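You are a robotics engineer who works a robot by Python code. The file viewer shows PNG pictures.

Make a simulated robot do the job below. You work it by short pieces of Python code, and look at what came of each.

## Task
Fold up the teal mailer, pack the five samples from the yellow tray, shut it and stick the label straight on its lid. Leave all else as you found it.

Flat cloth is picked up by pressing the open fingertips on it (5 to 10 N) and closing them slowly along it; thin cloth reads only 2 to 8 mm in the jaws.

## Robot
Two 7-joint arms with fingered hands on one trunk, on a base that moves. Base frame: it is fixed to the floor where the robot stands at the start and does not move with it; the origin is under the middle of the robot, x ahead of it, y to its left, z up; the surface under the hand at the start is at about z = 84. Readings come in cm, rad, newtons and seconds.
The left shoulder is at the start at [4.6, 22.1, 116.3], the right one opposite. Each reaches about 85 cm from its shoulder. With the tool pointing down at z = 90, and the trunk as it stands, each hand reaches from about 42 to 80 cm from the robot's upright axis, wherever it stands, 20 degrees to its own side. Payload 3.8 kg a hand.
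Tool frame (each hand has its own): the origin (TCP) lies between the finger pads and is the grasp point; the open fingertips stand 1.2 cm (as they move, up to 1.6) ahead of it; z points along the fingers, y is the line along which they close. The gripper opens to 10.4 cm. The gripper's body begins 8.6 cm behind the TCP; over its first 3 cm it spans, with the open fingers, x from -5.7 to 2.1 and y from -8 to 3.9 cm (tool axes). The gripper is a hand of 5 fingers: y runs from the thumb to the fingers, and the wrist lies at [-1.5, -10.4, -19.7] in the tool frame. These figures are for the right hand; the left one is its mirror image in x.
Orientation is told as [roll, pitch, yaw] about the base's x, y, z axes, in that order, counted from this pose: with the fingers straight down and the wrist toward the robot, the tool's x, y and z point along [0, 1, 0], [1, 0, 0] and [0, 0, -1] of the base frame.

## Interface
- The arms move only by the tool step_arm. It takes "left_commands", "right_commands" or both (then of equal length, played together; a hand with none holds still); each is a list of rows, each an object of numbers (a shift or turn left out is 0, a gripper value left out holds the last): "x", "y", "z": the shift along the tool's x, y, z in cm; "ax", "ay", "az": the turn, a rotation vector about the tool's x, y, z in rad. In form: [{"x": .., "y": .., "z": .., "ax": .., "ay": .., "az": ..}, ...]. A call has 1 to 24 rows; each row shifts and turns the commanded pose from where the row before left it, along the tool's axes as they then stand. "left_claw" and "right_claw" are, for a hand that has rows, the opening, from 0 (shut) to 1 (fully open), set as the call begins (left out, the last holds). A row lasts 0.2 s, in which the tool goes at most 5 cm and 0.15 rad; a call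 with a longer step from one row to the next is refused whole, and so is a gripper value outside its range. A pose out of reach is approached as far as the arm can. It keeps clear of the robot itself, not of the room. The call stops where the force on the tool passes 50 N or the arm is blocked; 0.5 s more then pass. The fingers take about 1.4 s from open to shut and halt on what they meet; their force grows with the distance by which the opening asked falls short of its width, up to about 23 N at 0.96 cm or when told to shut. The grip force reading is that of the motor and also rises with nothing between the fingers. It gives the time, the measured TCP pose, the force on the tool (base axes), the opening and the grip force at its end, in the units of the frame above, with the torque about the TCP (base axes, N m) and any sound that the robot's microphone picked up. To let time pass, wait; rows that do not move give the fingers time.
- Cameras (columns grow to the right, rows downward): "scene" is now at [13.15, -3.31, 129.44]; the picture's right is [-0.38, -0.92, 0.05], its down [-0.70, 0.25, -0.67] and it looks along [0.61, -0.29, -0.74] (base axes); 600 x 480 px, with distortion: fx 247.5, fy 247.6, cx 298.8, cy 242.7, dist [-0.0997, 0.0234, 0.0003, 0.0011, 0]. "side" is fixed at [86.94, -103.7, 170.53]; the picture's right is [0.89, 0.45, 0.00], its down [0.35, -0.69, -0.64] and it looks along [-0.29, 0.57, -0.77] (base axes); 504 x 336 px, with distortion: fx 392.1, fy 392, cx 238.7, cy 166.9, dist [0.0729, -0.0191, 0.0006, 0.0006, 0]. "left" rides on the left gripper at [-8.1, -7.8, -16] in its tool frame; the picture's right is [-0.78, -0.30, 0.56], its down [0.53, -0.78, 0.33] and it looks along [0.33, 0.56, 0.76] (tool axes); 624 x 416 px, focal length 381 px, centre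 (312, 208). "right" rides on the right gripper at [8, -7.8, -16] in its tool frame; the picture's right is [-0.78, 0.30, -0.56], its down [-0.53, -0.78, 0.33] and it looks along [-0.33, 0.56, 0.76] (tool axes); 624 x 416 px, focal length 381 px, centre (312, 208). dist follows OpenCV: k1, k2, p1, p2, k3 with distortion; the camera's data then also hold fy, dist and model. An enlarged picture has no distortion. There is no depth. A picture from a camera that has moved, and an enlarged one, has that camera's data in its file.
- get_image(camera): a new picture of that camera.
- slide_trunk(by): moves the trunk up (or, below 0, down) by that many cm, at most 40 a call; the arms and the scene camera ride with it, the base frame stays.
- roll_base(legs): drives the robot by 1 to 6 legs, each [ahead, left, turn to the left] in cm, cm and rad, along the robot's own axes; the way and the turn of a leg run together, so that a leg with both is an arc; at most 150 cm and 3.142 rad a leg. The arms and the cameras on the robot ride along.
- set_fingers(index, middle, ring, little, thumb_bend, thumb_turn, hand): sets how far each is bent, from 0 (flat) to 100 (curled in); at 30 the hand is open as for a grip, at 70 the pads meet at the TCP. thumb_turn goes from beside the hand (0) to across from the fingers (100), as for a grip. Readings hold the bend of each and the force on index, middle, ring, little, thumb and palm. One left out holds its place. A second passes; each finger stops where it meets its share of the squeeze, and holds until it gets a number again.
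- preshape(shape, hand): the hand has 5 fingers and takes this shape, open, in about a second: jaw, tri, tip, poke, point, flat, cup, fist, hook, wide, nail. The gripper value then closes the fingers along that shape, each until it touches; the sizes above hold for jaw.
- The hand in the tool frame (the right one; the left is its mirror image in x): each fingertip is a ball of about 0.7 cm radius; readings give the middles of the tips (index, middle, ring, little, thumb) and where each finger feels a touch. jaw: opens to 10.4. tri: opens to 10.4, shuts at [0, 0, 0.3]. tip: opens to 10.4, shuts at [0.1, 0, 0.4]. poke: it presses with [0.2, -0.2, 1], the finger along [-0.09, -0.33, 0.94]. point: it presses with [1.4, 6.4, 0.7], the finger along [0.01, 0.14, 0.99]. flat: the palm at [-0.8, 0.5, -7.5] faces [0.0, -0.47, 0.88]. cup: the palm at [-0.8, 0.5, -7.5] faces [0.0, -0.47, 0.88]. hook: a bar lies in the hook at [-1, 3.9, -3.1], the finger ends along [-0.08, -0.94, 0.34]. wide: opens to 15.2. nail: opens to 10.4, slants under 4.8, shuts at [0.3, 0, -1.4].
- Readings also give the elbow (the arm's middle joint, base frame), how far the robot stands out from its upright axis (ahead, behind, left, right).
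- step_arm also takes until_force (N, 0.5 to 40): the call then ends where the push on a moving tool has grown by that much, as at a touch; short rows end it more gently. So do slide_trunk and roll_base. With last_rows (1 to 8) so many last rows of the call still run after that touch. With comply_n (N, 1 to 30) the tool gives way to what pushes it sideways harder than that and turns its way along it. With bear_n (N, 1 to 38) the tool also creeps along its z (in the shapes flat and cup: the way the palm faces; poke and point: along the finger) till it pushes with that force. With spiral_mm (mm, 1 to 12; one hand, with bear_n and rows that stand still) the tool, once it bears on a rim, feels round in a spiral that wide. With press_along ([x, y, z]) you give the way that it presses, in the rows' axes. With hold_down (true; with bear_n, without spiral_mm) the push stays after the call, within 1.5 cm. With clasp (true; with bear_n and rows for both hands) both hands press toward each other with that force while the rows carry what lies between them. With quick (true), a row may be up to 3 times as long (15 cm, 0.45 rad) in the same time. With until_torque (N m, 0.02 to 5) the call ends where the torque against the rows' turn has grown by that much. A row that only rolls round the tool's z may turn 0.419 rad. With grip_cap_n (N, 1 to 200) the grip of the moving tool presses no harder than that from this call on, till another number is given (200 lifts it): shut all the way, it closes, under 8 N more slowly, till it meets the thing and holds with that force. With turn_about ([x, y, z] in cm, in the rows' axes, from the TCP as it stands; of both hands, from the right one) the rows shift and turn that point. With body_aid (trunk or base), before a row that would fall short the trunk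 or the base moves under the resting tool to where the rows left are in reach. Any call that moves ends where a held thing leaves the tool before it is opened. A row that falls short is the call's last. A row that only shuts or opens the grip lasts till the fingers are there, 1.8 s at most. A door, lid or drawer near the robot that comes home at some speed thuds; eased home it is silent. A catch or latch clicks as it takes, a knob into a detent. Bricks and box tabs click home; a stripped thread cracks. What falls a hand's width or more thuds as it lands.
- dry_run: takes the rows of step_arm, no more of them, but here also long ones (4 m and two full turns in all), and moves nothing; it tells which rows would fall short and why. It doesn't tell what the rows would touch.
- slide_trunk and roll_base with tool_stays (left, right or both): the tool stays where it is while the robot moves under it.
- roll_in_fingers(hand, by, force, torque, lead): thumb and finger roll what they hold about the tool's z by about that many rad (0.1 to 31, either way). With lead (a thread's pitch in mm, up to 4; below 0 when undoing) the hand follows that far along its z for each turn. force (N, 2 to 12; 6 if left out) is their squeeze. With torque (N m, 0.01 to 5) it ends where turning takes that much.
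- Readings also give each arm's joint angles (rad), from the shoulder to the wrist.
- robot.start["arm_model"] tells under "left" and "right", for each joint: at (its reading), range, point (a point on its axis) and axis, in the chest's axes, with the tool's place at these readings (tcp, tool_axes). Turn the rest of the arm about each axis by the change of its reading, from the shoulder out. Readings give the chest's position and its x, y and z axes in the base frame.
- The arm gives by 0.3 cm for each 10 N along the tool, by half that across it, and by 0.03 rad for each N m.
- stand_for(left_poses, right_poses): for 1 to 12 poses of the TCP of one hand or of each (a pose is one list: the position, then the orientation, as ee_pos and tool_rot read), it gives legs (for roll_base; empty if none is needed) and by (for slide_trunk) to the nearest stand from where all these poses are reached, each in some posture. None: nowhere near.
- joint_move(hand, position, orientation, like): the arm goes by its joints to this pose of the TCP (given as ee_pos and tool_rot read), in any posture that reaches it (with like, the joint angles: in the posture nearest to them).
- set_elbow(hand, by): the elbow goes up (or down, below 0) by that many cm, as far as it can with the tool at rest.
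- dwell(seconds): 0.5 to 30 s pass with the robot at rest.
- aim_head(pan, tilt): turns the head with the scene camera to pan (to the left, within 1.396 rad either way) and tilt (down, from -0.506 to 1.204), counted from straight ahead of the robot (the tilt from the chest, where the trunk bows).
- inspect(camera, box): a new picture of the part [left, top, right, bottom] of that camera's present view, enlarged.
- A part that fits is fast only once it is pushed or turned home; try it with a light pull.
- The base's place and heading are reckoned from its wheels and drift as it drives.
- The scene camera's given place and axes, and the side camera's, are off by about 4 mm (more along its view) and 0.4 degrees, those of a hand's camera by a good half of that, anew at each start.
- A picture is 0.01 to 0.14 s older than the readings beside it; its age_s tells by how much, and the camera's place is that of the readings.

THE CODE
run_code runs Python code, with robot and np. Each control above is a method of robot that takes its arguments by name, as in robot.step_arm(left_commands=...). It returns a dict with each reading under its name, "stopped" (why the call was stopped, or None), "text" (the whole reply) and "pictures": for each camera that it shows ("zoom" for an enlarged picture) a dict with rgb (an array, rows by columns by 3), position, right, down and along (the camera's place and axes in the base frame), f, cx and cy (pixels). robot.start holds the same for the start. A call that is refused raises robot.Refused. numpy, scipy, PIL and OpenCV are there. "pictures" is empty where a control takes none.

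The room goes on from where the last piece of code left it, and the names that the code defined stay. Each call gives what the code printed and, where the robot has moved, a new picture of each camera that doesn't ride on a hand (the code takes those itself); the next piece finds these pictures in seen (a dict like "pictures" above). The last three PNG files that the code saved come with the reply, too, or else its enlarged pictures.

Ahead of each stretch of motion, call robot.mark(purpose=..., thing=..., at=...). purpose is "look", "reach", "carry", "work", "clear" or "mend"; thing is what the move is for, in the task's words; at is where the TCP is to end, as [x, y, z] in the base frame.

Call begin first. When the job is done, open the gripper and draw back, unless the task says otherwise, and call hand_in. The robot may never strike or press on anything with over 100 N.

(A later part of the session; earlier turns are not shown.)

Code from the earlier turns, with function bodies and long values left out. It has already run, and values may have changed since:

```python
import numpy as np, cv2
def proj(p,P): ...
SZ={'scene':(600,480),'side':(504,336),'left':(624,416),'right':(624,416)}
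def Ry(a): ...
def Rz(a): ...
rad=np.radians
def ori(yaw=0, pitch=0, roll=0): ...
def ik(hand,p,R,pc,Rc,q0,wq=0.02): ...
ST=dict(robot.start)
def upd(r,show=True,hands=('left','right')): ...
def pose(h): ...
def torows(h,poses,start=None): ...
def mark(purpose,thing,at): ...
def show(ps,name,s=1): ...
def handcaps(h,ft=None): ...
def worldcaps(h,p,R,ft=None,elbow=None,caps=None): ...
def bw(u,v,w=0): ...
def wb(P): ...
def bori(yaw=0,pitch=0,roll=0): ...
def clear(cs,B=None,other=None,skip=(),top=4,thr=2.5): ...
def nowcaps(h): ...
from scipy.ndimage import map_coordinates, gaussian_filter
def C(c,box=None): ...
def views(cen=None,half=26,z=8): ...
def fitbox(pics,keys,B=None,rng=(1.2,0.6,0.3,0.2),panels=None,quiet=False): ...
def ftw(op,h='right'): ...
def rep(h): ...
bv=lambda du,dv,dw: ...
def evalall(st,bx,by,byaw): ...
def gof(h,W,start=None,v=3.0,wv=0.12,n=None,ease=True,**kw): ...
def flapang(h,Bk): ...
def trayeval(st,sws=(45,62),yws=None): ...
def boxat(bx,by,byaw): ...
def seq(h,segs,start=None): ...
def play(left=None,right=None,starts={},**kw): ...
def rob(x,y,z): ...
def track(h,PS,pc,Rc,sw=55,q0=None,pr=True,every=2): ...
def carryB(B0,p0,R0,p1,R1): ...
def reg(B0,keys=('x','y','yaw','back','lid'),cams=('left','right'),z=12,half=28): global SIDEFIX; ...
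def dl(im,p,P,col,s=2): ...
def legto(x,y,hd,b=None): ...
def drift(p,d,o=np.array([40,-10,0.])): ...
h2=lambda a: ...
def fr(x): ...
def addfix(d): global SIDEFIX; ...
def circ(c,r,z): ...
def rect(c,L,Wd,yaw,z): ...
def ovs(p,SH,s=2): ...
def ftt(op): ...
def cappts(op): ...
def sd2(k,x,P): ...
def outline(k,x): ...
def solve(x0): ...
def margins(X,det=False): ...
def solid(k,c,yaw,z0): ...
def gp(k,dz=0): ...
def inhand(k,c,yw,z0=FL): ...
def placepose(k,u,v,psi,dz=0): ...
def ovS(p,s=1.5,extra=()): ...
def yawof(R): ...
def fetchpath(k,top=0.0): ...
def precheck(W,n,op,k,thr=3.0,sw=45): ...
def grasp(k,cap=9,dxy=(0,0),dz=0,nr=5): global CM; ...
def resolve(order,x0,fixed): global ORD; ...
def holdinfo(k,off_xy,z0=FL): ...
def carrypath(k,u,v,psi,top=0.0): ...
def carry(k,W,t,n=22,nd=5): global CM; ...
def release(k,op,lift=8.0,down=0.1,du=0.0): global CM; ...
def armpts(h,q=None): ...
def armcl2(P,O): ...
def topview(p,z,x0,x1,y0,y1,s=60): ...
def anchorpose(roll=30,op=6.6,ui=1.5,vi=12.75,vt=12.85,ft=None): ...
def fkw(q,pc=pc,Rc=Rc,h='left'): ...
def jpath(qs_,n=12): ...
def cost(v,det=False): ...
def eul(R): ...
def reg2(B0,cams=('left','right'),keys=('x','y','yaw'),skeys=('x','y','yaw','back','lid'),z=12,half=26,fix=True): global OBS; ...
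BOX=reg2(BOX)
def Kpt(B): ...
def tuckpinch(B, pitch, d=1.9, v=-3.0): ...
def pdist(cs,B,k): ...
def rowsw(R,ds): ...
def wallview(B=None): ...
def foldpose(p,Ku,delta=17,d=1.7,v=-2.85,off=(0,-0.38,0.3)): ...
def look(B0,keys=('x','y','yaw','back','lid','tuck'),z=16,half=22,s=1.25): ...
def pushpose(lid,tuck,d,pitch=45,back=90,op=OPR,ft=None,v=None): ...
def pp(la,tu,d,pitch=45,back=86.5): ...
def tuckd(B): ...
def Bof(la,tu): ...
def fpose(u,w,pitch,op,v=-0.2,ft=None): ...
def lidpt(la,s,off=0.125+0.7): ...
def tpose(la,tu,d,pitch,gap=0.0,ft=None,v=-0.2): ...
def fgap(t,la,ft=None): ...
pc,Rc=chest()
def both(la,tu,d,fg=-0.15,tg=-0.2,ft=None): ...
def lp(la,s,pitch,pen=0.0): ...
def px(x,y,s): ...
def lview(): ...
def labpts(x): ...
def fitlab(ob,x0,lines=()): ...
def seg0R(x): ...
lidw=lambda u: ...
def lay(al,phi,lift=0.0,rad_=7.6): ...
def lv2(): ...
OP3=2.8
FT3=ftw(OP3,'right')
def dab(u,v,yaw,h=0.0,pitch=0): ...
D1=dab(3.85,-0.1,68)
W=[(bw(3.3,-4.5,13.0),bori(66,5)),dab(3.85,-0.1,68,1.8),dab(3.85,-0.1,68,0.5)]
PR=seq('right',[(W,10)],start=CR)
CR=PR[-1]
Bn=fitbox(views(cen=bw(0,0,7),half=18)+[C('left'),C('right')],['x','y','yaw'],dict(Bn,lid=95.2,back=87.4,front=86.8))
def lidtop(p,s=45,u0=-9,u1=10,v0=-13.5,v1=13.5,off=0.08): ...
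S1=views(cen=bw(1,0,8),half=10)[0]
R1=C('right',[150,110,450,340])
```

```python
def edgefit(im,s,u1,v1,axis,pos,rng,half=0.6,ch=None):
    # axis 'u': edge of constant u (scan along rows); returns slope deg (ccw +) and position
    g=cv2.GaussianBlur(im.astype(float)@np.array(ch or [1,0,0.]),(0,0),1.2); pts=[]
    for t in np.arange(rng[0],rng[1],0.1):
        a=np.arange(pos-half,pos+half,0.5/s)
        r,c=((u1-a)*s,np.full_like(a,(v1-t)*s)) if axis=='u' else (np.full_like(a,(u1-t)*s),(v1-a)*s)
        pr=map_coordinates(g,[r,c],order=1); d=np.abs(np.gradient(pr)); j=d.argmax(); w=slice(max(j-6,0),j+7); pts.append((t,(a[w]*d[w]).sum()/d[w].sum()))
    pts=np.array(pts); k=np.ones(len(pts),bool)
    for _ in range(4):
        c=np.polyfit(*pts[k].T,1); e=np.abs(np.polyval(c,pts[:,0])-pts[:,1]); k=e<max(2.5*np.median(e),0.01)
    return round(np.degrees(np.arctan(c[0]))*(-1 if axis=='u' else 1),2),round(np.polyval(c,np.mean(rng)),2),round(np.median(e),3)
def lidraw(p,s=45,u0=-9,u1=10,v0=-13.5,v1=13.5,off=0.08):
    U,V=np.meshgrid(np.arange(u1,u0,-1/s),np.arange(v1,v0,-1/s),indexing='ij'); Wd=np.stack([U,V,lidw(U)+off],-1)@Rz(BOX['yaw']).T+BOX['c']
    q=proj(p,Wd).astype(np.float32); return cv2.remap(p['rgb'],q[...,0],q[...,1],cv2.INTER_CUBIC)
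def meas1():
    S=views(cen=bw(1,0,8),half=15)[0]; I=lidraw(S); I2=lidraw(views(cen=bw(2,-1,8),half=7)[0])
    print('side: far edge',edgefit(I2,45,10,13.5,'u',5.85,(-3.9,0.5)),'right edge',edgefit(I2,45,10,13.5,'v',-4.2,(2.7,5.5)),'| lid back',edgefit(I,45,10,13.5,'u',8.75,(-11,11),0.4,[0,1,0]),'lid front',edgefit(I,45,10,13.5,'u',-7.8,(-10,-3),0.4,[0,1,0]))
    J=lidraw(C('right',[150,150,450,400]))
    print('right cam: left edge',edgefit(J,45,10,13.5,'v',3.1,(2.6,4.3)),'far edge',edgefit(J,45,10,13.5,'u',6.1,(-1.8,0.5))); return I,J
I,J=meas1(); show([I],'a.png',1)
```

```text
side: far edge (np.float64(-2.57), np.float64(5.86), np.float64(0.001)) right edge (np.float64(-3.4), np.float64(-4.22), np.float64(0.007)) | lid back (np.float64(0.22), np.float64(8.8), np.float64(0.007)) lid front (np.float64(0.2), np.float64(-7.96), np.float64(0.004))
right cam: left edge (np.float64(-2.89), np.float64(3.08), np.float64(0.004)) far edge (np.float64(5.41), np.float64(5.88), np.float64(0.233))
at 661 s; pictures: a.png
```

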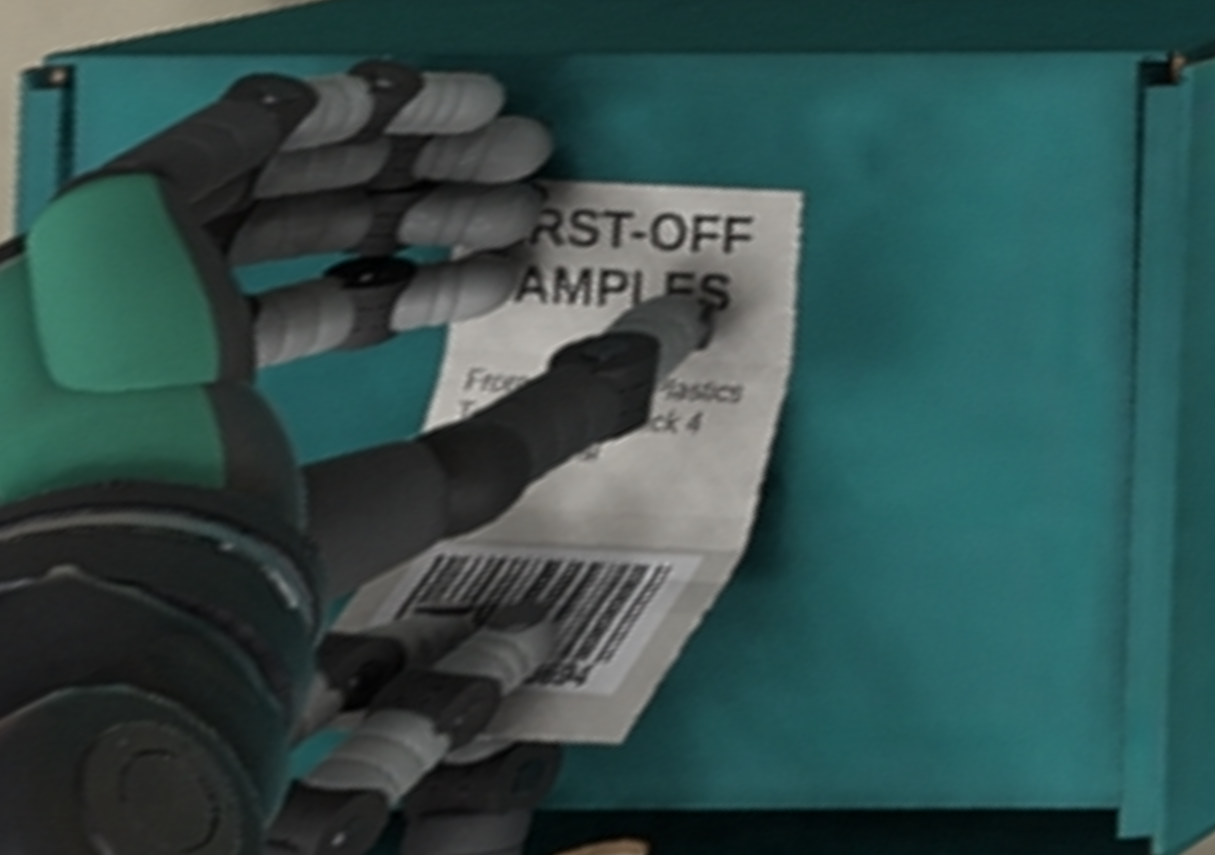

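```python
pL,RL=pose('left'); piv=bw(2.8,-2.43,7.93); Rq=Rz(rad(3.1))
T=(piv+Rq@(pL-piv),Rq@RL); print(wb(T[0])-wb(pL))
mark('mend','label',T[0])
PL=seq('left',[([T],3),(None,2)]); r=play(left=PL); print(r['right_force'],r['right_finger forces'],r['left_mean force'])
I,J=meas1(); show([I],'a.png',1); show([C('left',[230,190,530,390]),C('right',[70,130,400,400])],'b.png',1.15)
```

```text
[-0.111 -0.35   0.   ]
t 662.5 stopped: None {'left_mean force': [0.47, 1.53, 0.15], 'left_touch': [[-0.75, -0.11, 0.35], [0.89, 0.1, 0.41], None, None, [-0.07, -0.06, 0.32]], 'right_mean force': [-0.2, -0.26, 9.67], 'right_still pressing with': 10, 'right_touch': [[0.98, 2.2, 1.22], None, None, None, [0.37, -2.61, 1.2]], "left joints allow a turn about the tool's z of": [2.094, -0.349]}
  left [61.21, -19.03, 94.72] [ -4.9 -52.3   0.7] F [0.4, 1.2, -0.8] w 0.0 ff [1.8, 2.5, 0.0, 0.0, 4.3, 0.0] elb [ 27.  14. 101.]
  off target left [0.4  0.04 0.19]
[0.6, -1.1, 8.4] [2.5, 0.2, 0.0, 0.0, 6.4, 0.1] [0.47, 1.53, 0.15]
side: far edge (np.float64(-1.22), np.float64(5.85), np.float64(0.006)) right edge (np.float64(-2.55), np.float64(-4.19), np.float64(0.004)) | lid back (np.float64(0.22), np.float64(8.8), np.float64(0.006)) lid front (np.float64(0.21), np.float64(-7.96), np.float64(0.004))
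right cam: left edge (np.float64(-3.5), np.float64(3.16), np.float64(0.005)) far edge (np.float64(1.29), np.float64(5.81), np.float64(0.3))
at 662 s; pictures: scene, side, a.png, b.png
```

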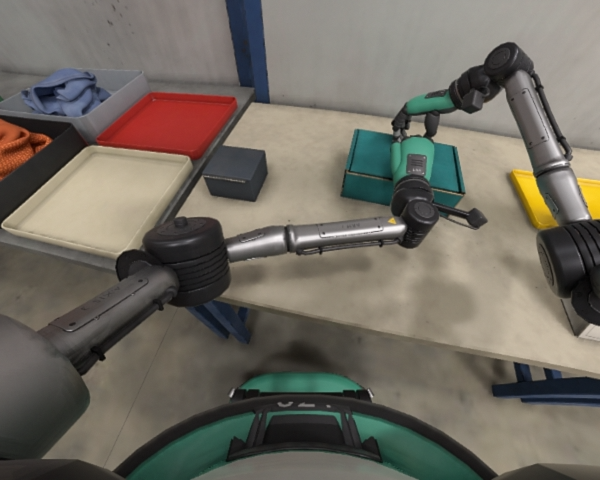

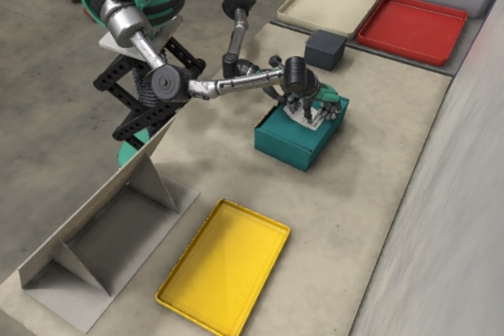

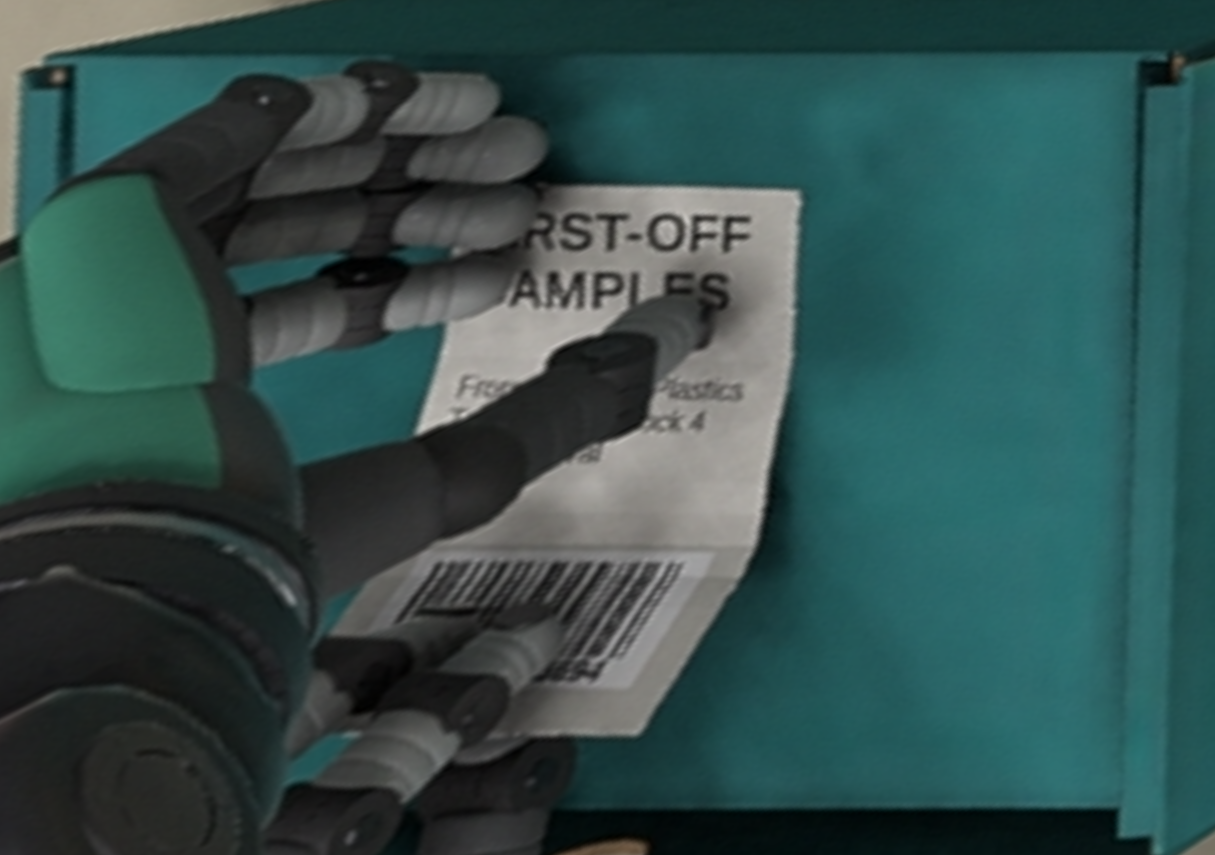

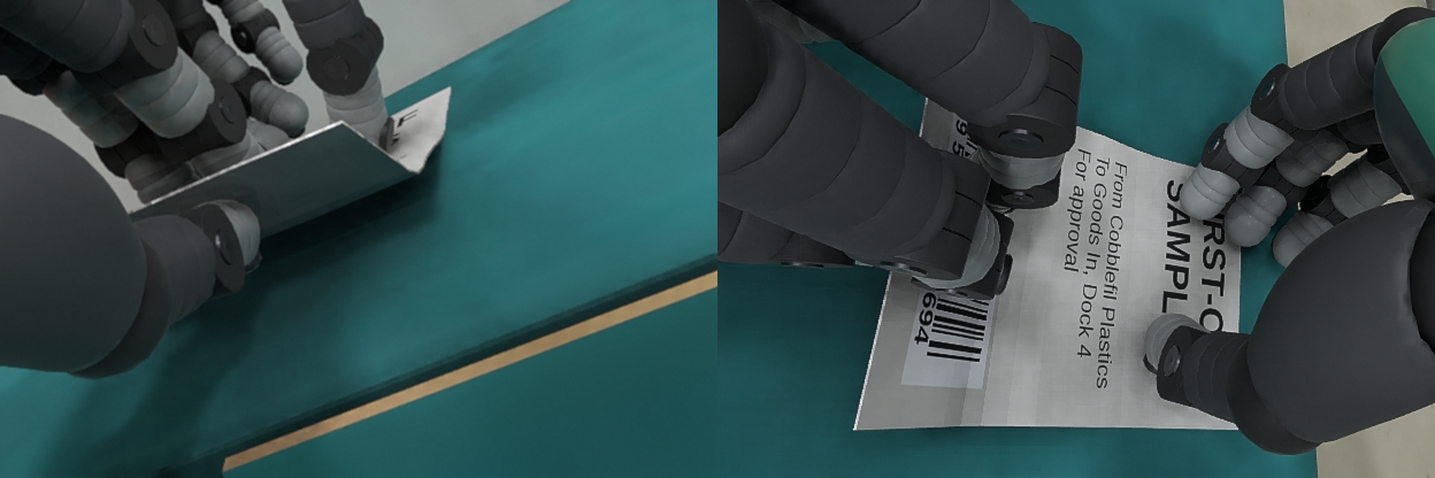

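```python
pL,RL=pose('left')
REST=(np.array([47.,3.,103.]),ori(-8,48))
W=[(pL-RL[:,2]*1.6+bv(-0.3,0,-0.1),RL),(pL-RL[:,2]*3.2+bv(-2.0,0.3,0),RL),(pL+bv(-9,6,5.5),ori(-6,50)),REST]
PL=seq('left',[(None,2),(W[:2],5,False),(W[2:],9)]); q=np.array(ST['left_joint angles'])
for t in PL[2::2]+[PL[-1]]:
    q,e,el,wr=ik('left',*t,pc,Rc,q); print(wb(t[0]).round(1),round(e,2),clear(worldcaps('left',*t,elbow=el,caps=handcaps('left',ftt(1.3))),BOX,other=nowcaps('right'),thr=2.5))
mark('clear','label',PL[6][0])
r=play(left=PL[:7],left_claw=0.125); print(r['right_force'],r['right_finger forces'])
CL=PL[6]
show([C('left',[230,190,530,390]),C('right',[70,130,400,400])],'b.png',1.15); I,J=meas1(); show([I],'a.png',1)
```

```text
[-4.2 -0.5 10.9] 0.0 [(0.9, 'thc', 'lid'), (1.8, 'thb', 'front'), (1.8, 'thb', 'tuck'), (3.4, 'f0b', 'other:tha')]
[-6.  -0.4 11.7] 0.0 [(1.8, 'thc', 'lid'), (2.0, 'thb', 'front'), (2.2, 'thc', 'tuck'), (3.0, 'cam', 'other:elbow')]
[-7.9 -0.2 12.3] 0.0 [(2.0, 'thc', 'front'), (2.4, 'cam', 'other:elbow')]
[-10.2   2.6  14.4] 0.0 []
[-13.5   7.4  16.5] 0.0 []
[-16.9  13.4  18. ] 0.0 []
[-19.1  18.1  18.6] 0.0 []
[-19.8  19.9  18.6] 0.0 []
t 666.0 stopped: None {'right_still pressing with': 10, 'right_touch': [[1.08, 2.21, 1.17], [-0.85, 1.94, 1.18], None, None, [0.45, -2.49, 1.18]], "left joints allow a turn about the tool's z of": [2.094, -0.524]}
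  left [56.64, -18.23, 96.52] [ -4.9 -52.3   0.7] F [0.7, 0.4, 0.0] w 1.23 ff [0.1, 0.0, 0.0, 0.1, 0.0, 0.0] elb [ 26.  17. 100.]
[0.7, -1.0, 10.2] [3.1, 0.4, 0.1, 0.1, 6.3, 0.0]
side: far edge (np.float64(-1.39), np.float64(5.8), np.float64(0.005)) right edge (np.float64(-2.6), np.float64(-4.19), np.float64(0.004)) | lid back (np.float64(0.22), np.float64(8.75), np.float64(0.007)) lid front (np.float64(0.05), np.float64(-8.01), np.float64(0.001))
right cam: left edge (np.float64(-2.86), np.float64(3.31), np.float64(0.003)) far edge (np.float64(-3.93), np.float64(5.89), np.float64(0.003))
at 666 s; pictures: scene, side, b.png, a.png
```

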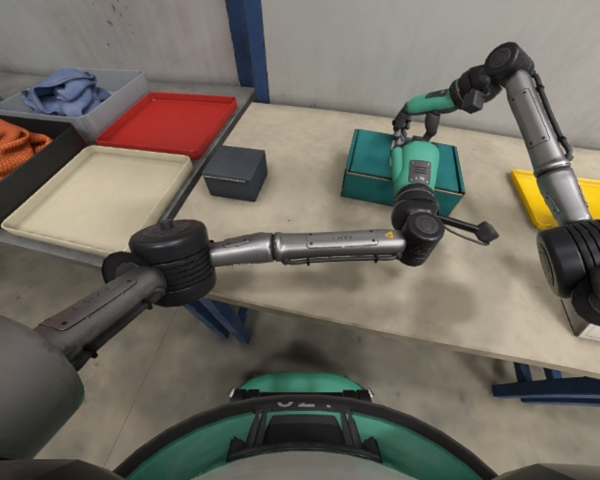

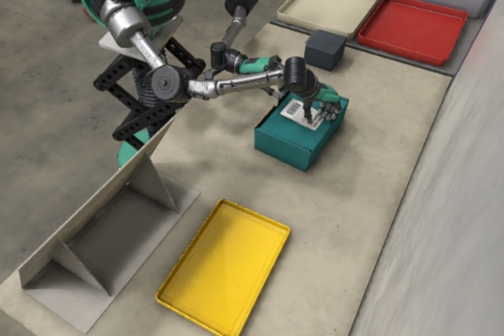

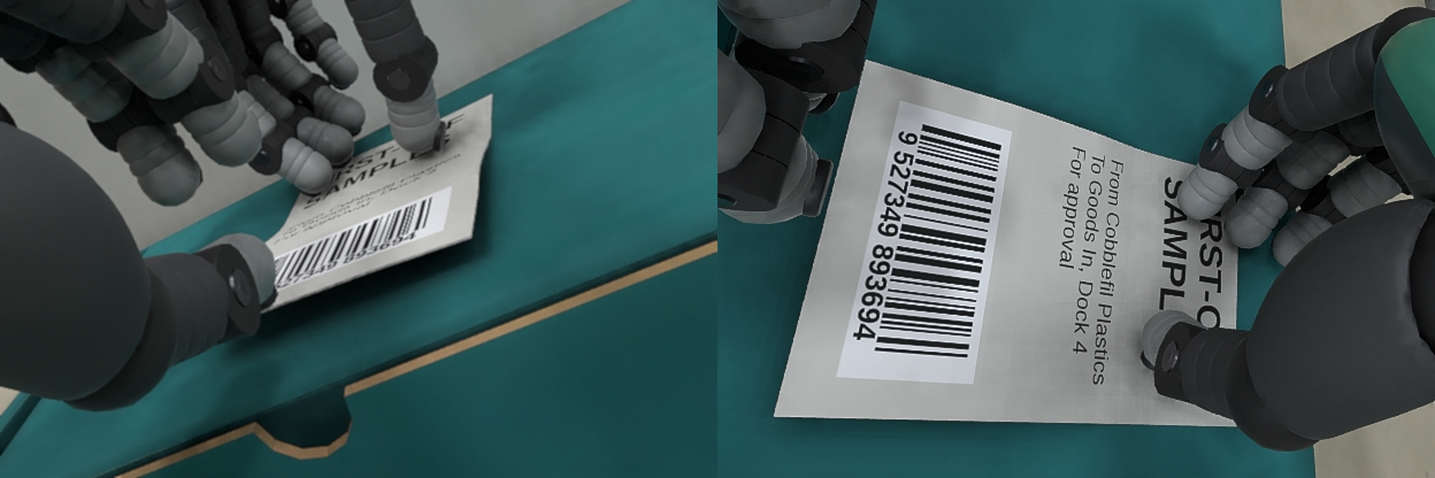

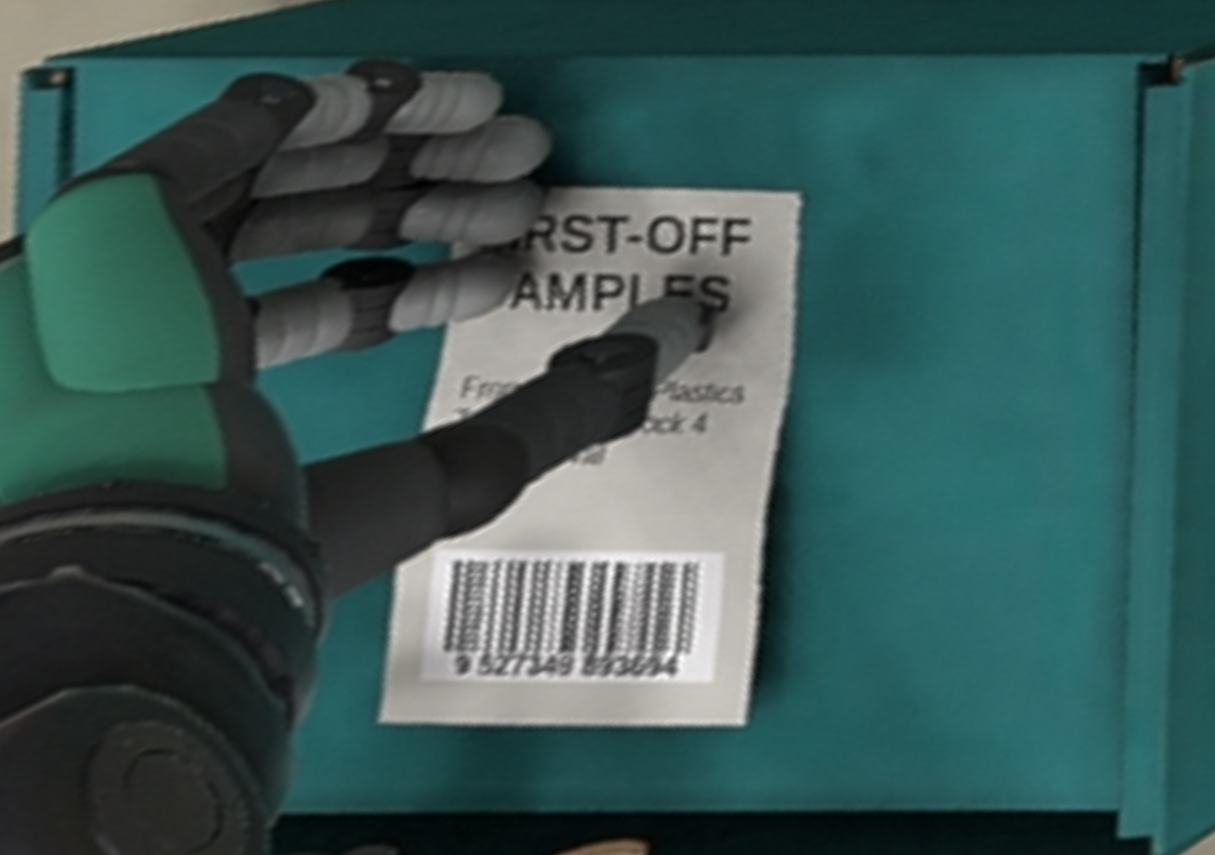

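```python
pR,RR=pose('right'); st=(pR+RR[:,2]*0.35,RR)
D2=lambda h:dab(-0.15,-0.3,70,h,-1.5); D3=lambda h:dab(-3.95,-0.3,72,h,-1.5)
for t in (D2(0),D3(0)):
    q,e,el,wr=ik('right',*t,pc,Rc,np.array(ST['right_joint angles']))
    print([wb(t[0]+t[1]@f).round(1).tolist() for f in FT3[[0,1,2,4]]],el.round(0),round(e,2),q.round(2),clear(worldcaps('right',*t,elbow=el,caps=handcaps('right',FT3)),BOX,other=worldcaps('left',*REST,caps=handcaps('left')),skip=('lid',),thr=5,top=4))
PLr=PL[7:]+[PL[-1]]*3
PR=seq('right',[(None,3),([dab(3.7,-0.15,68,1.2),dab(1.8,-0.2,69,1.9,-1),D2(1.4),D2(0.5)],9)],start=st)
qr=np.array(ST['right_joint angles']); ql=np.array(ST['left_joint angles']); worst=9
for a,b in zip(PLr,PR):
    ql,e,ell,_=ik('left',*a,pc,Rc,ql); qr,e2,elr,_=ik('right',*b,pc,Rc,qr)
    c_=[x for x in clear(worldcaps('right',*b,elbow=elr,caps=handcaps('right',FT3)),BOX,other=worldcaps('left',*a,elbow=ell,caps=handcaps('left')),thr=3,top=9) if x[2].startswith('other') or x[2]=='card']
    if c_: worst=min(worst,c_[0][0])
print('worst',worst)
if worst>1.5:
    mark('reach','label',D2(0)[0])
    r=play(left=PLr,right=PR,starts={'left':CL,'right':st},left_claw=0.5); CL=PLr[-1]
    mark('work','label',D2(0)[0])
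    r=upd(robot.step_arm(right_commands=[dict(z=0)]*7,bear_n=10),hands=('right',)); rep('right')
    S=views(cen=bw(0,0,8),half=13); show([lidtop(S[0],36),C('right')['rgb']],'a.png',0.9)
```

```text
[[0.0, 1.9, 8.7], [1.6, 1.3, 8.8], [3.2, 0.8, 9.2], [-0.9, -2.4, 8.9]] [ 31. -38. 102.] 0.0 [ 0.99  0.62 -0.44  1.34  1.19 -1.46 -0.69] [(4.2, 'f3c', 'back')]
[[-3.9, 1.9, 8.5], [-2.2, 1.3, 8.6], [-0.7, 0.9, 9.0], [-4.6, -2.4, 8.7]] [ 29. -40. 101.] 0.0 [ 0.88  0.68 -0.4   1.53  1.22 -1.48 -0.63] [(2.4, 'thc', 'tuck'), (3.5, 'thc', 'front')]
worst 3.2
t 669.6 stopped: None {"left joints allow a turn about the tool's z of": [1.396, -1.571], "right joints allow a turn about the tool's z of": [2.094, -0.873]}
  left [46.94, 2.81, 102.86] [ -0.4 -47.8  -7.8] F [0.4, -0.1, -0.1] w 4.91 ff [0.0, 0.1, 0.0, 0.0, 0.0, 0.0] elb [ 19.  39. 104.]
  right [64.62, -19.27, 93.54] [-2.2  0.8 63.8] F [0.8, -0.4, -0.2] w 2.71 ff [0.0, 0.0, 0.0, 0.0, 0.1, 0.0] elb [ 31. -38. 102.]
  off target right [ 0.23 -0.07 -0.44]
t 671.6 stopped: None {'left_mean force': [0.03, -0.03, 0.11], 'right_mean force': [0.17, -0.1, 8.19], 'right_touch': [[0.97, 2.05, 1.2], None, None, None, None], "right joints allow a turn about the tool's z of": [2.094, -0.873]}
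  right [64.65, -19.23, 93.4] [-2.4  0.3 63.8] F [-0.1, -0.7, 9.5] w 2.67 ff [9.8, 0.1, 0.1, 0.1, 0.1, 0.0] elb [ 31. -38. 102.]
right tcp [ 0.11 -0.3   9.05] touch [[-0.06, 1.94, 7.8], None, None, None, None] F [-0.1, -0.7, 9.5] [9.8, 0.1, 0.1, 0.1, 0.1, 0.0]
at 672 s; pictures: scene, side, a.png
```

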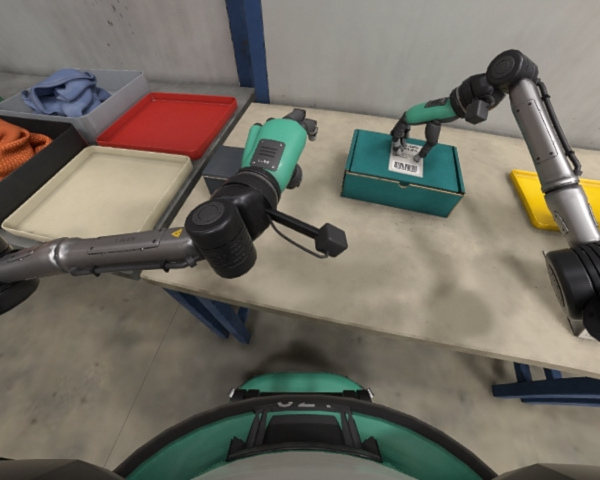

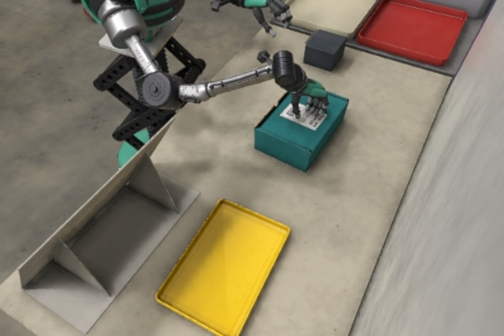

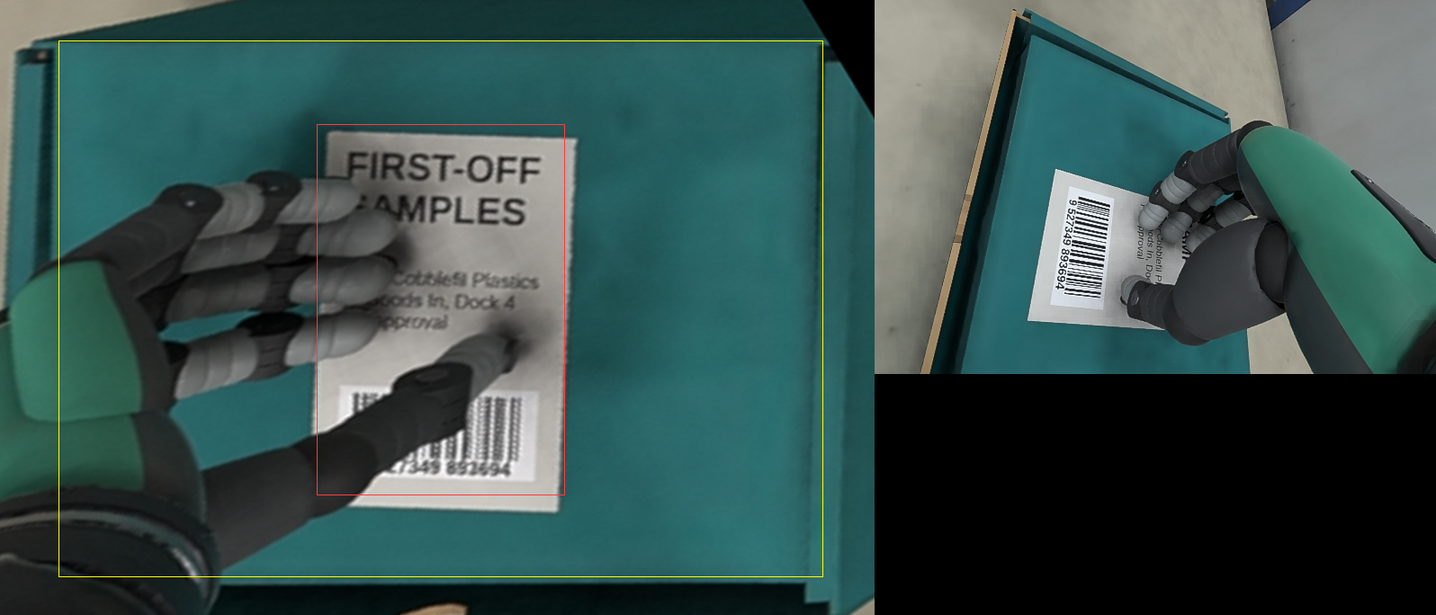

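```python
r=upd(robot.step_arm(right_commands=[dict(ax=-0.012)]*3+[dict(z=0)]*2,bear_n=11),hands=('right',)); rep('right')
pR,RR=pose('right'); st=(pR+RR[:,2]*0.6,RR)
D3=lambda h:dab(-3.95,-0.25,72,h,-1.2)
PR=seq('right',[([dab(-0.2,-0.3,70,1.0),dab(-2.0,-0.3,71,1.5,-0.6),D3(1.1),D3(0.45)],8)],start=st)
mark('reach','label',D3(0)[0]); r=play(right=PR,starts={'right':st})
mark('work','label',D3(0)[0])
r=upd(robot.step_arm(right_commands=[dict(z=0)]*6,bear_n=11),hands=('right',)); rep('right')
S=views(cen=bw(0,0,8),half=13); show([lidtop(S[0],36),C('right')['rgb']],'a.png',0.9)
```

```text
t 673.1 stopped: None {'left_mean force': [0.33, -0.44, -0.04], 'right_mean force': [0.25, -1.0, 11.49], 'right_touch': [[1.01, 2.42, 1.34], None, None, None, [0.31, -2.48, 1.21]], "right joints allow a turn about the tool's z of": [2.094, -1.047]}
  right [64.63, -19.29, 93.45] [-2.5 -1.4 63.8] F [0.6, -0.9, 11.8] w 2.67 ff [1.7, 0.1, 0.0, 0.1, 9.8, 0.0] elb [ 31. -38. 102.]
right tcp [ 0.09 -0.36  9.1 ] touch [[0.04, 2.27, 7.78], None, None, None, [-0.98, -2.58, 7.82]] F [0.6, -0.9, 11.8] [1.7, 0.1, 0.0, 0.1, 9.8, 0.0]
t 675.2 stopped: None {"right joints allow a turn about the tool's z of": [1.92, -1.571]}
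  right [60.62, -18.82, 93.61] [-2.5  0.7 65.5] F [-0.3, 0.0, -0.2] w 2.91 ff [0.1, 0.1, 0.0, 0.1, 0.0, 0.1] elb [ 29. -40. 101.]
t 677.0 stopped: None {'left_mean force': [-0.05, 0.05, 0.03], 'right_mean force': [0.74, 0.63, 9.07], 'right_touch': [[1.01, 2.12, 1.18], [-0.73, 1.91, 1.15], None, None, [0.32, -2.5, 1.22]], "right joints allow a turn about the tool's z of": [1.92, -1.571]}
  right [60.75, -18.8, 93.16] [-2.7 -0.2 65.5] F [0.8, -0.4, 11.5] w 2.87 ff [7.5, 0.7, 0.1, 0.0, 3.3, 0.1] elb [ 29. -40. 100.]
right tcp [-3.82 -0.29  8.81] touch [[-4.06, 2.02, 7.59], [-2.47, 1.28, 7.7], None, None, [-4.85, -2.58, 7.57]] F [0.8, -0.4, 11.5] [7.5, 0.7, 0.1, 0.0, 3.3, 0.1]
at 677 s; pictures: scene, side, a.png
```

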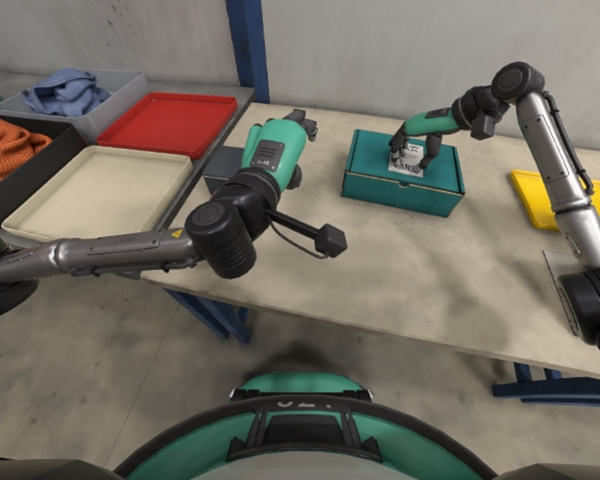

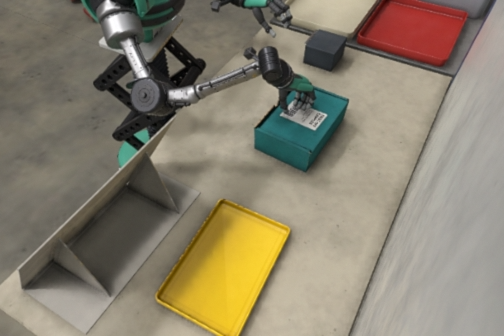

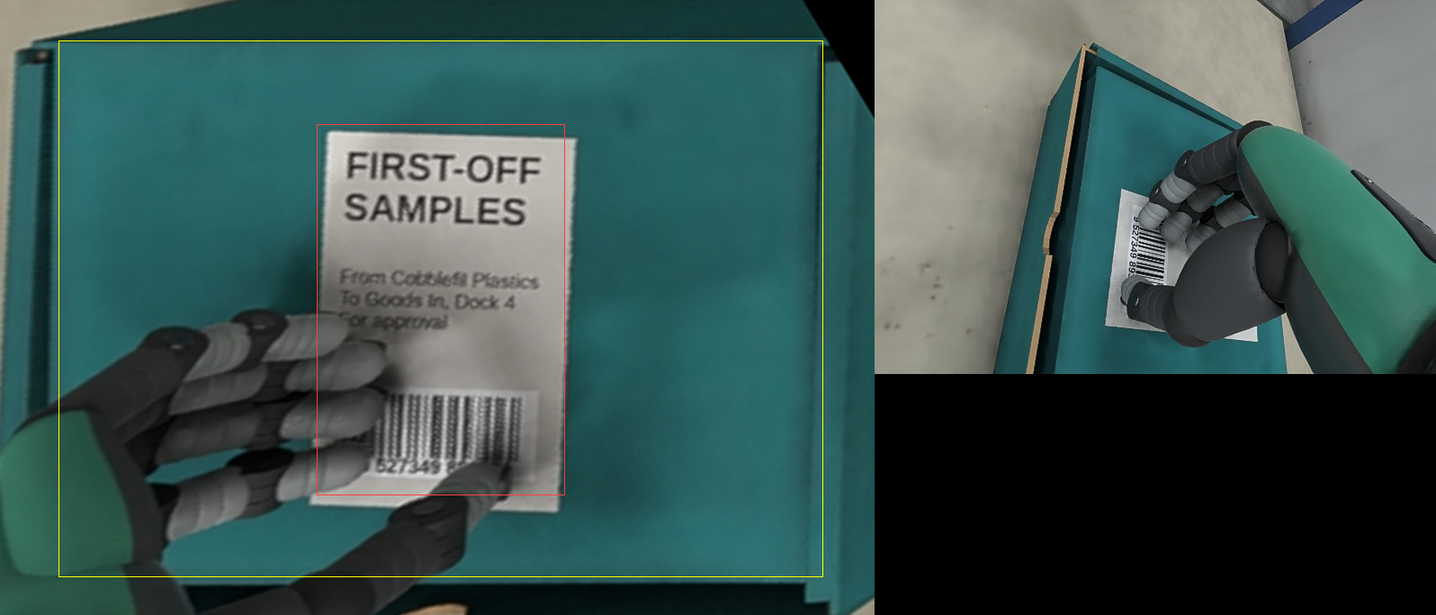

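```python
pR,RR=pose('right'); st=(pR+RR[:,2]*0.5,RR)
W=[(pR+bv(0,-0.2,2.0),RR),(pR+bv(-1.0,-3.0,5.5),bori(58,10))]
mark('clear','label',W[-1][0])
PR=seq('right',[(W,7)],start=st); r=play(right=PR,starts={'right':st}); CR=PR[-1]
S=views(cen=bw(0,0,8),half=13); show([lidtop(S[0],27),lidtop(S[1],27)],'a.png',1)
def zoomat(c,P,half):
    p=C(c); uv=proj(p,P); s=p['f']/((P-p['position'])@p['along'])*half; W_,H_=SZ[c]; a=H_/W_
    x0=np.clip(uv[0]-s,0,W_-2*s); y0=np.clip(uv[1]-s*a,0,H_-2*s*a); return C(c,[x0,y0,x0+2*s,y0+2*s*a])
show([zoomat('right',bw(0,0,8),9),zoomat('scene',bw(0,0,8),11)],'b.png',1.15); show([C('left'),C('right')],'c.png',1.1)
```

```text
t 678.9 stopped: None {"right joints allow a turn about the tool's z of": [3.316, -2.618]}
  right [59.43, -21.7, 98.67] [ 0.2 -8.8 52.1] F [0.1, 0.1, -0.4] w 2.82 ff [0.0, 0.1, 0.1, 0.0, 0.1, 0.0] elb [ 26. -43. 100.]
at 679 s; pictures: scene, side, a.png, b.png, c.png
```

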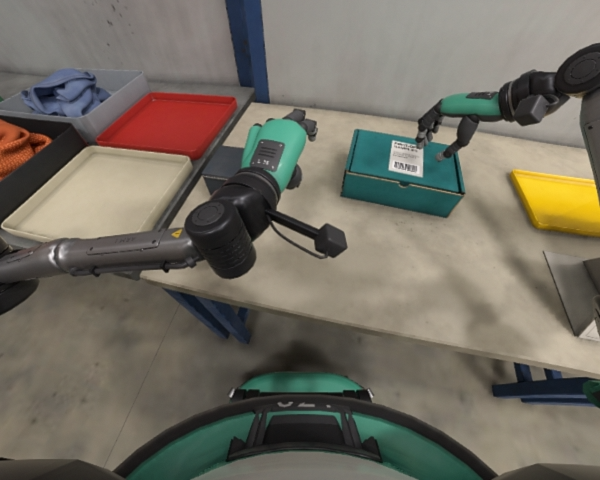

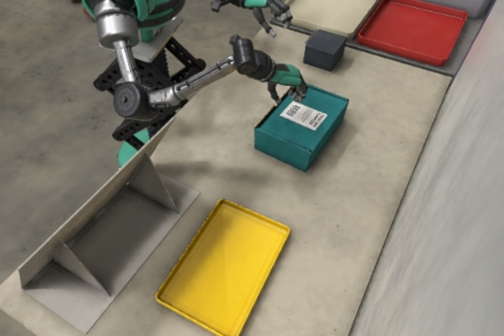

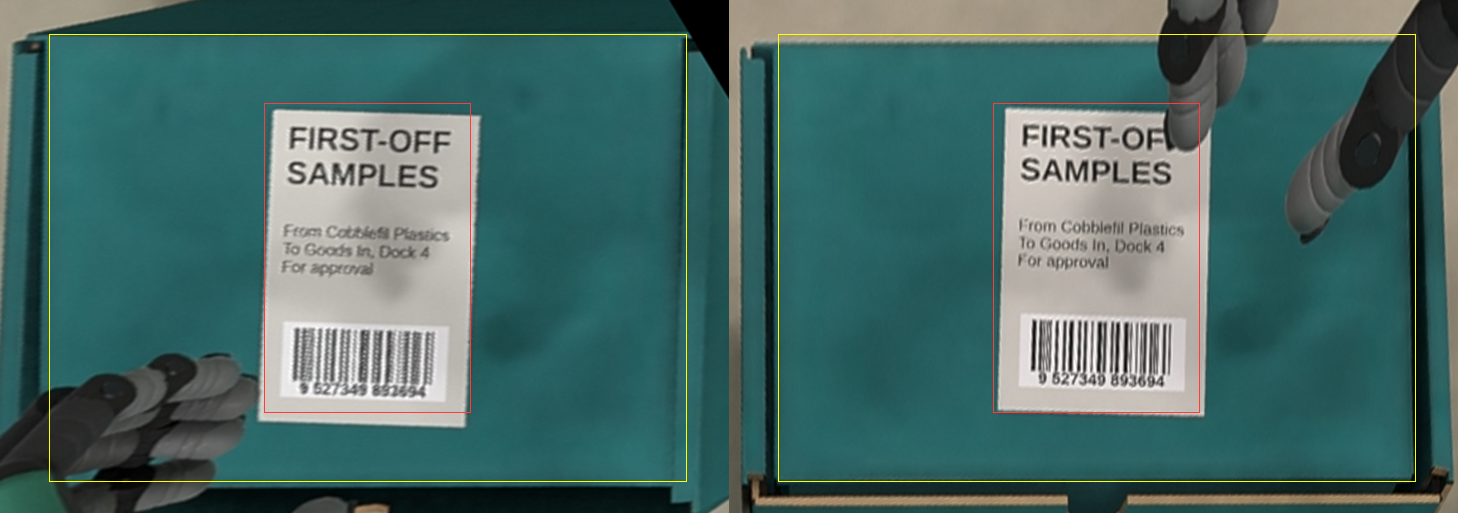

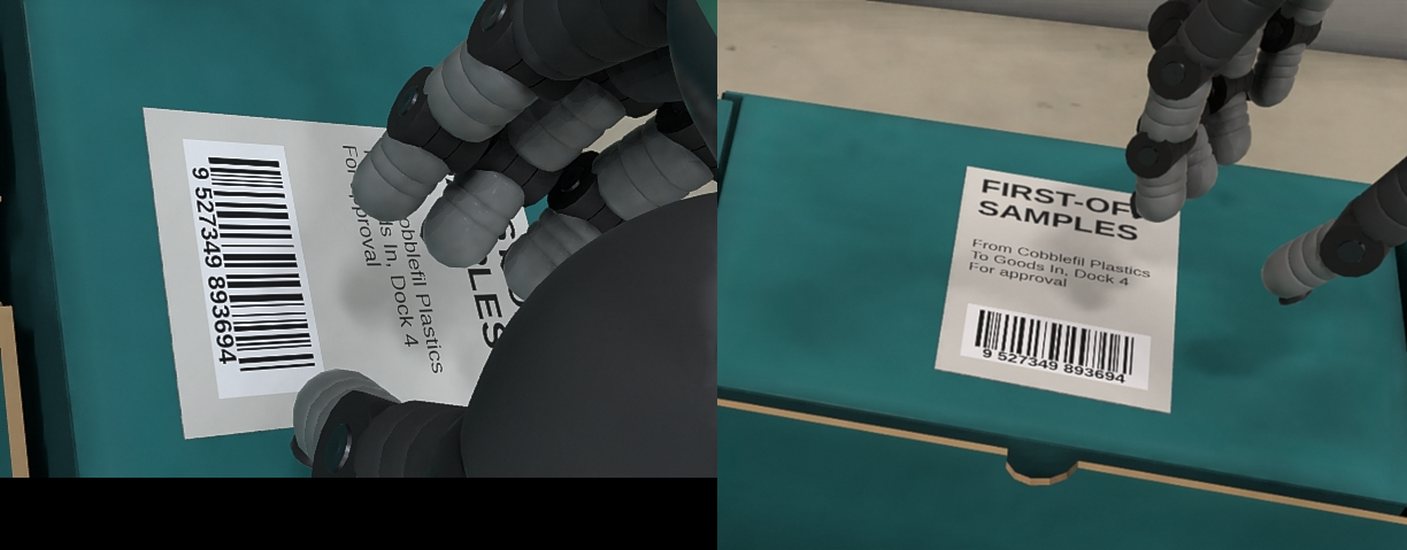

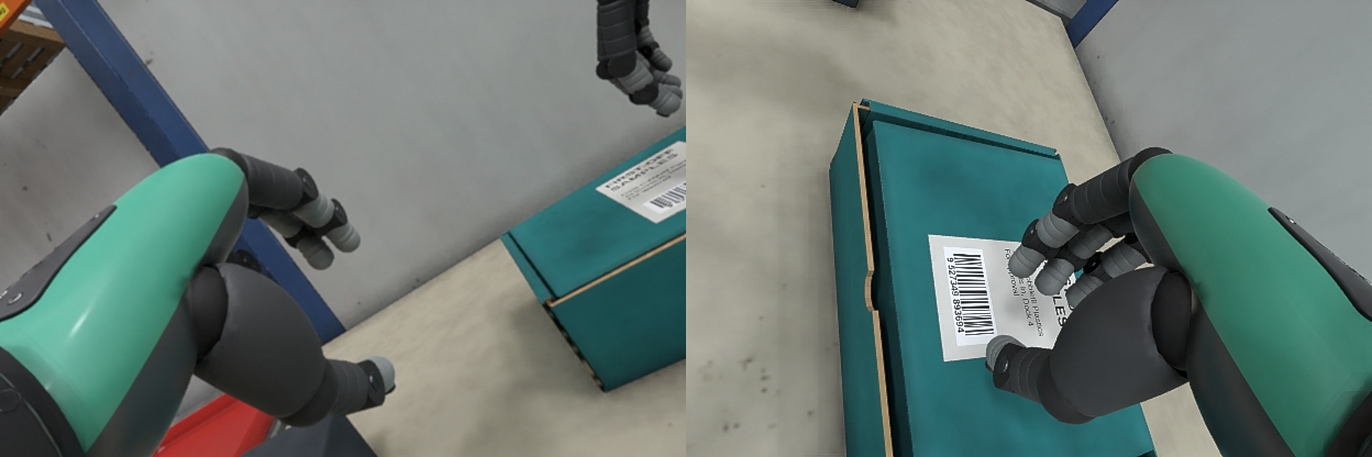

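```python
def labmeas():
    S=zoomat('side',bw(0,0,8),16); I=lidraw(S); K=lidraw(zoomat('scene',bw(0,0,8),16))
    print('side near',edgefit(I,45,10,13.5,'u',-5.65,(-3.3,3.3)),'right',edgefit(I,45,10,13.5,'v',-3.9,(-5,3)),'lid back',edgefit(I,45,10,13.5,'u',8.75,(-11,-4),0.4,[0,1,0]))
    print('scene left',edgefit(K,45,10,13.5,'v',3.45,(-4.8,5.3)),'lid back',edgefit(K,45,10,13.5,'u',8.5,(3,11),0.4,[1,0,0])); return I,K
I0,K0=labmeas()
SW=lambda u,h:dab(u,-0.2,25,h,0)
W=[(bw(1.5,-1.5,12.8),bori(38,4)),SW(4.4,1.5),SW(4.4,0.4)]
PR=seq('right',[(W,10)],start=CR); q=np.array(ST['right_joint angles'])
for t in PR[2::3]+[SW(-4.2,0)]:
    q,e,el,wr=ik('right',*t,pc,Rc,q); print(wb(t[0]).round(1),el.round(0),round(e,2),q.round(2),clear(worldcaps('right',*t,elbow=el,caps=handcaps('right',ftw(0.3,'right'))),BOX,other=nowcaps('left'),skip=('lid',),thr=3))
d=robot.dry_run(right_commands=torows('right',PR+[SW(-4.2,0)],start=CR))['text']; print(d)
if d.startswith('every row'):
    mark('reach','label',SW(4.4,0)[0]); r=play(right=PR,starts={'right':CR},right_claw=0.3/15.2); CR=PR[-1]
    du=Rz(BOX['yaw'])@Ry(rad(-2.6))@[-1,0,0]
    mark('work','label',SW(3.4,0)[0])
    r=upd(robot.step_arm(right_commands=rowsw(CR[1],[[0,0,0]]*4+[du*0.3,du*0.35,du*0.35]),bear_n=7),hands=('right',)); rep('right')
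    I1,K1=labmeas(); show([I1,K1],'a.png',0.6)
```

```text
side near (np.float64(-1.77), np.float64(-5.7), np.float64(0.002)) right (np.float64(-2.72), np.float64(-3.93), np.float64(0.007)) lid back (np.float64(0.21), np.float64(8.79), np.float64(0.003))
scene left (np.float64(-1.52), np.float64(3.43), np.float64(0.003)) lid back (np.float64(0.21), np.float64(8.43), np.float64(0.006))
[-1.9 -2.6 13.9] [ 27. -42. 101.] 0.0 [ 0.81  0.74 -0.26  1.67  1.11 -1.38 -0.25] []
[ 2.1 -1.3 12.6] [ 30. -39. 101.] 0.0 [ 0.93  0.64 -0.37  1.54  0.87 -1.38 -0.04] []
[ 4.4 -0.2 10.9] [ 31. -37. 101.] 0.0 [ 0.98  0.56 -0.44  1.45  0.69 -1.37  0.14] [(2.9, 'f2c', 'back')]
[-4.2 -0.2  8.9] [ 26. -41.  98.] 0.0 [ 0.71  0.68 -0.38  1.86  0.67 -1.44  0.32] [(2.0, 'thc', 'tuck')]
every row is in reach
right fingertips at the last pose, as now bent (base frame): [[62.2, -17.4, 92.9], [62.6, -19.0, 92.9], [63.2, -20.6, 93.4], [63.9, -21.8, 94.6], [58.2, -19.4, 92.9]]
t 681.4 stopped: None {"right joints allow a turn about the tool's z of": [1.92, -1.222]}
  right [68.98, -19.41, 94.03] [-1.4 -1.7 19.1] F [-0.6, 0.1, 0.5] w 0.31 ff [0.0, 0.0, 0.0, 0.0, 0.1, 0.0] elb [ 31. -37. 101.]
t 683.4 stopped: None {'right_touch': [[0.97, 0.93, 1.25], None, None, None, [0.26, -1.09, 1.19]], "right joints allow a turn about the tool's z of": [2.094, -1.396]}
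  right [68.03, -19.25, 93.56] [-1.4 -2.1 19. ] F [3.0, 0.3, 8.9] w 0.31 ff [5.5, 0.0, 0.1, 0.1, 2.7, 0.0] elb [ 31. -37. 100.]
right tcp [3.47 0.05 9.21] touch [[3.95, 1.31, 7.97], None, None, None, [2.43, -0.19, 7.98]] F [3.0, 0.3, 8.9] [5.5, 0.0, 0.1, 0.1, 2.7, 0.0]
side near (np.float64(-1.78), np.float64(-5.7), np.float64(0.002)) right (np.float64(-2.68), np.float64(-3.93), np.float64(0.006)) lid back (np.float64(0.28), np.float64(8.79), np.float64(0.003))
scene left (np.float64(-1.5), np.float64(3.41), np.float64(0.004)) lid back (np.float64(0.22), np.float64(8.46), np.float64(0.007))
at 683 s; pictures: scene, side, a.png
```

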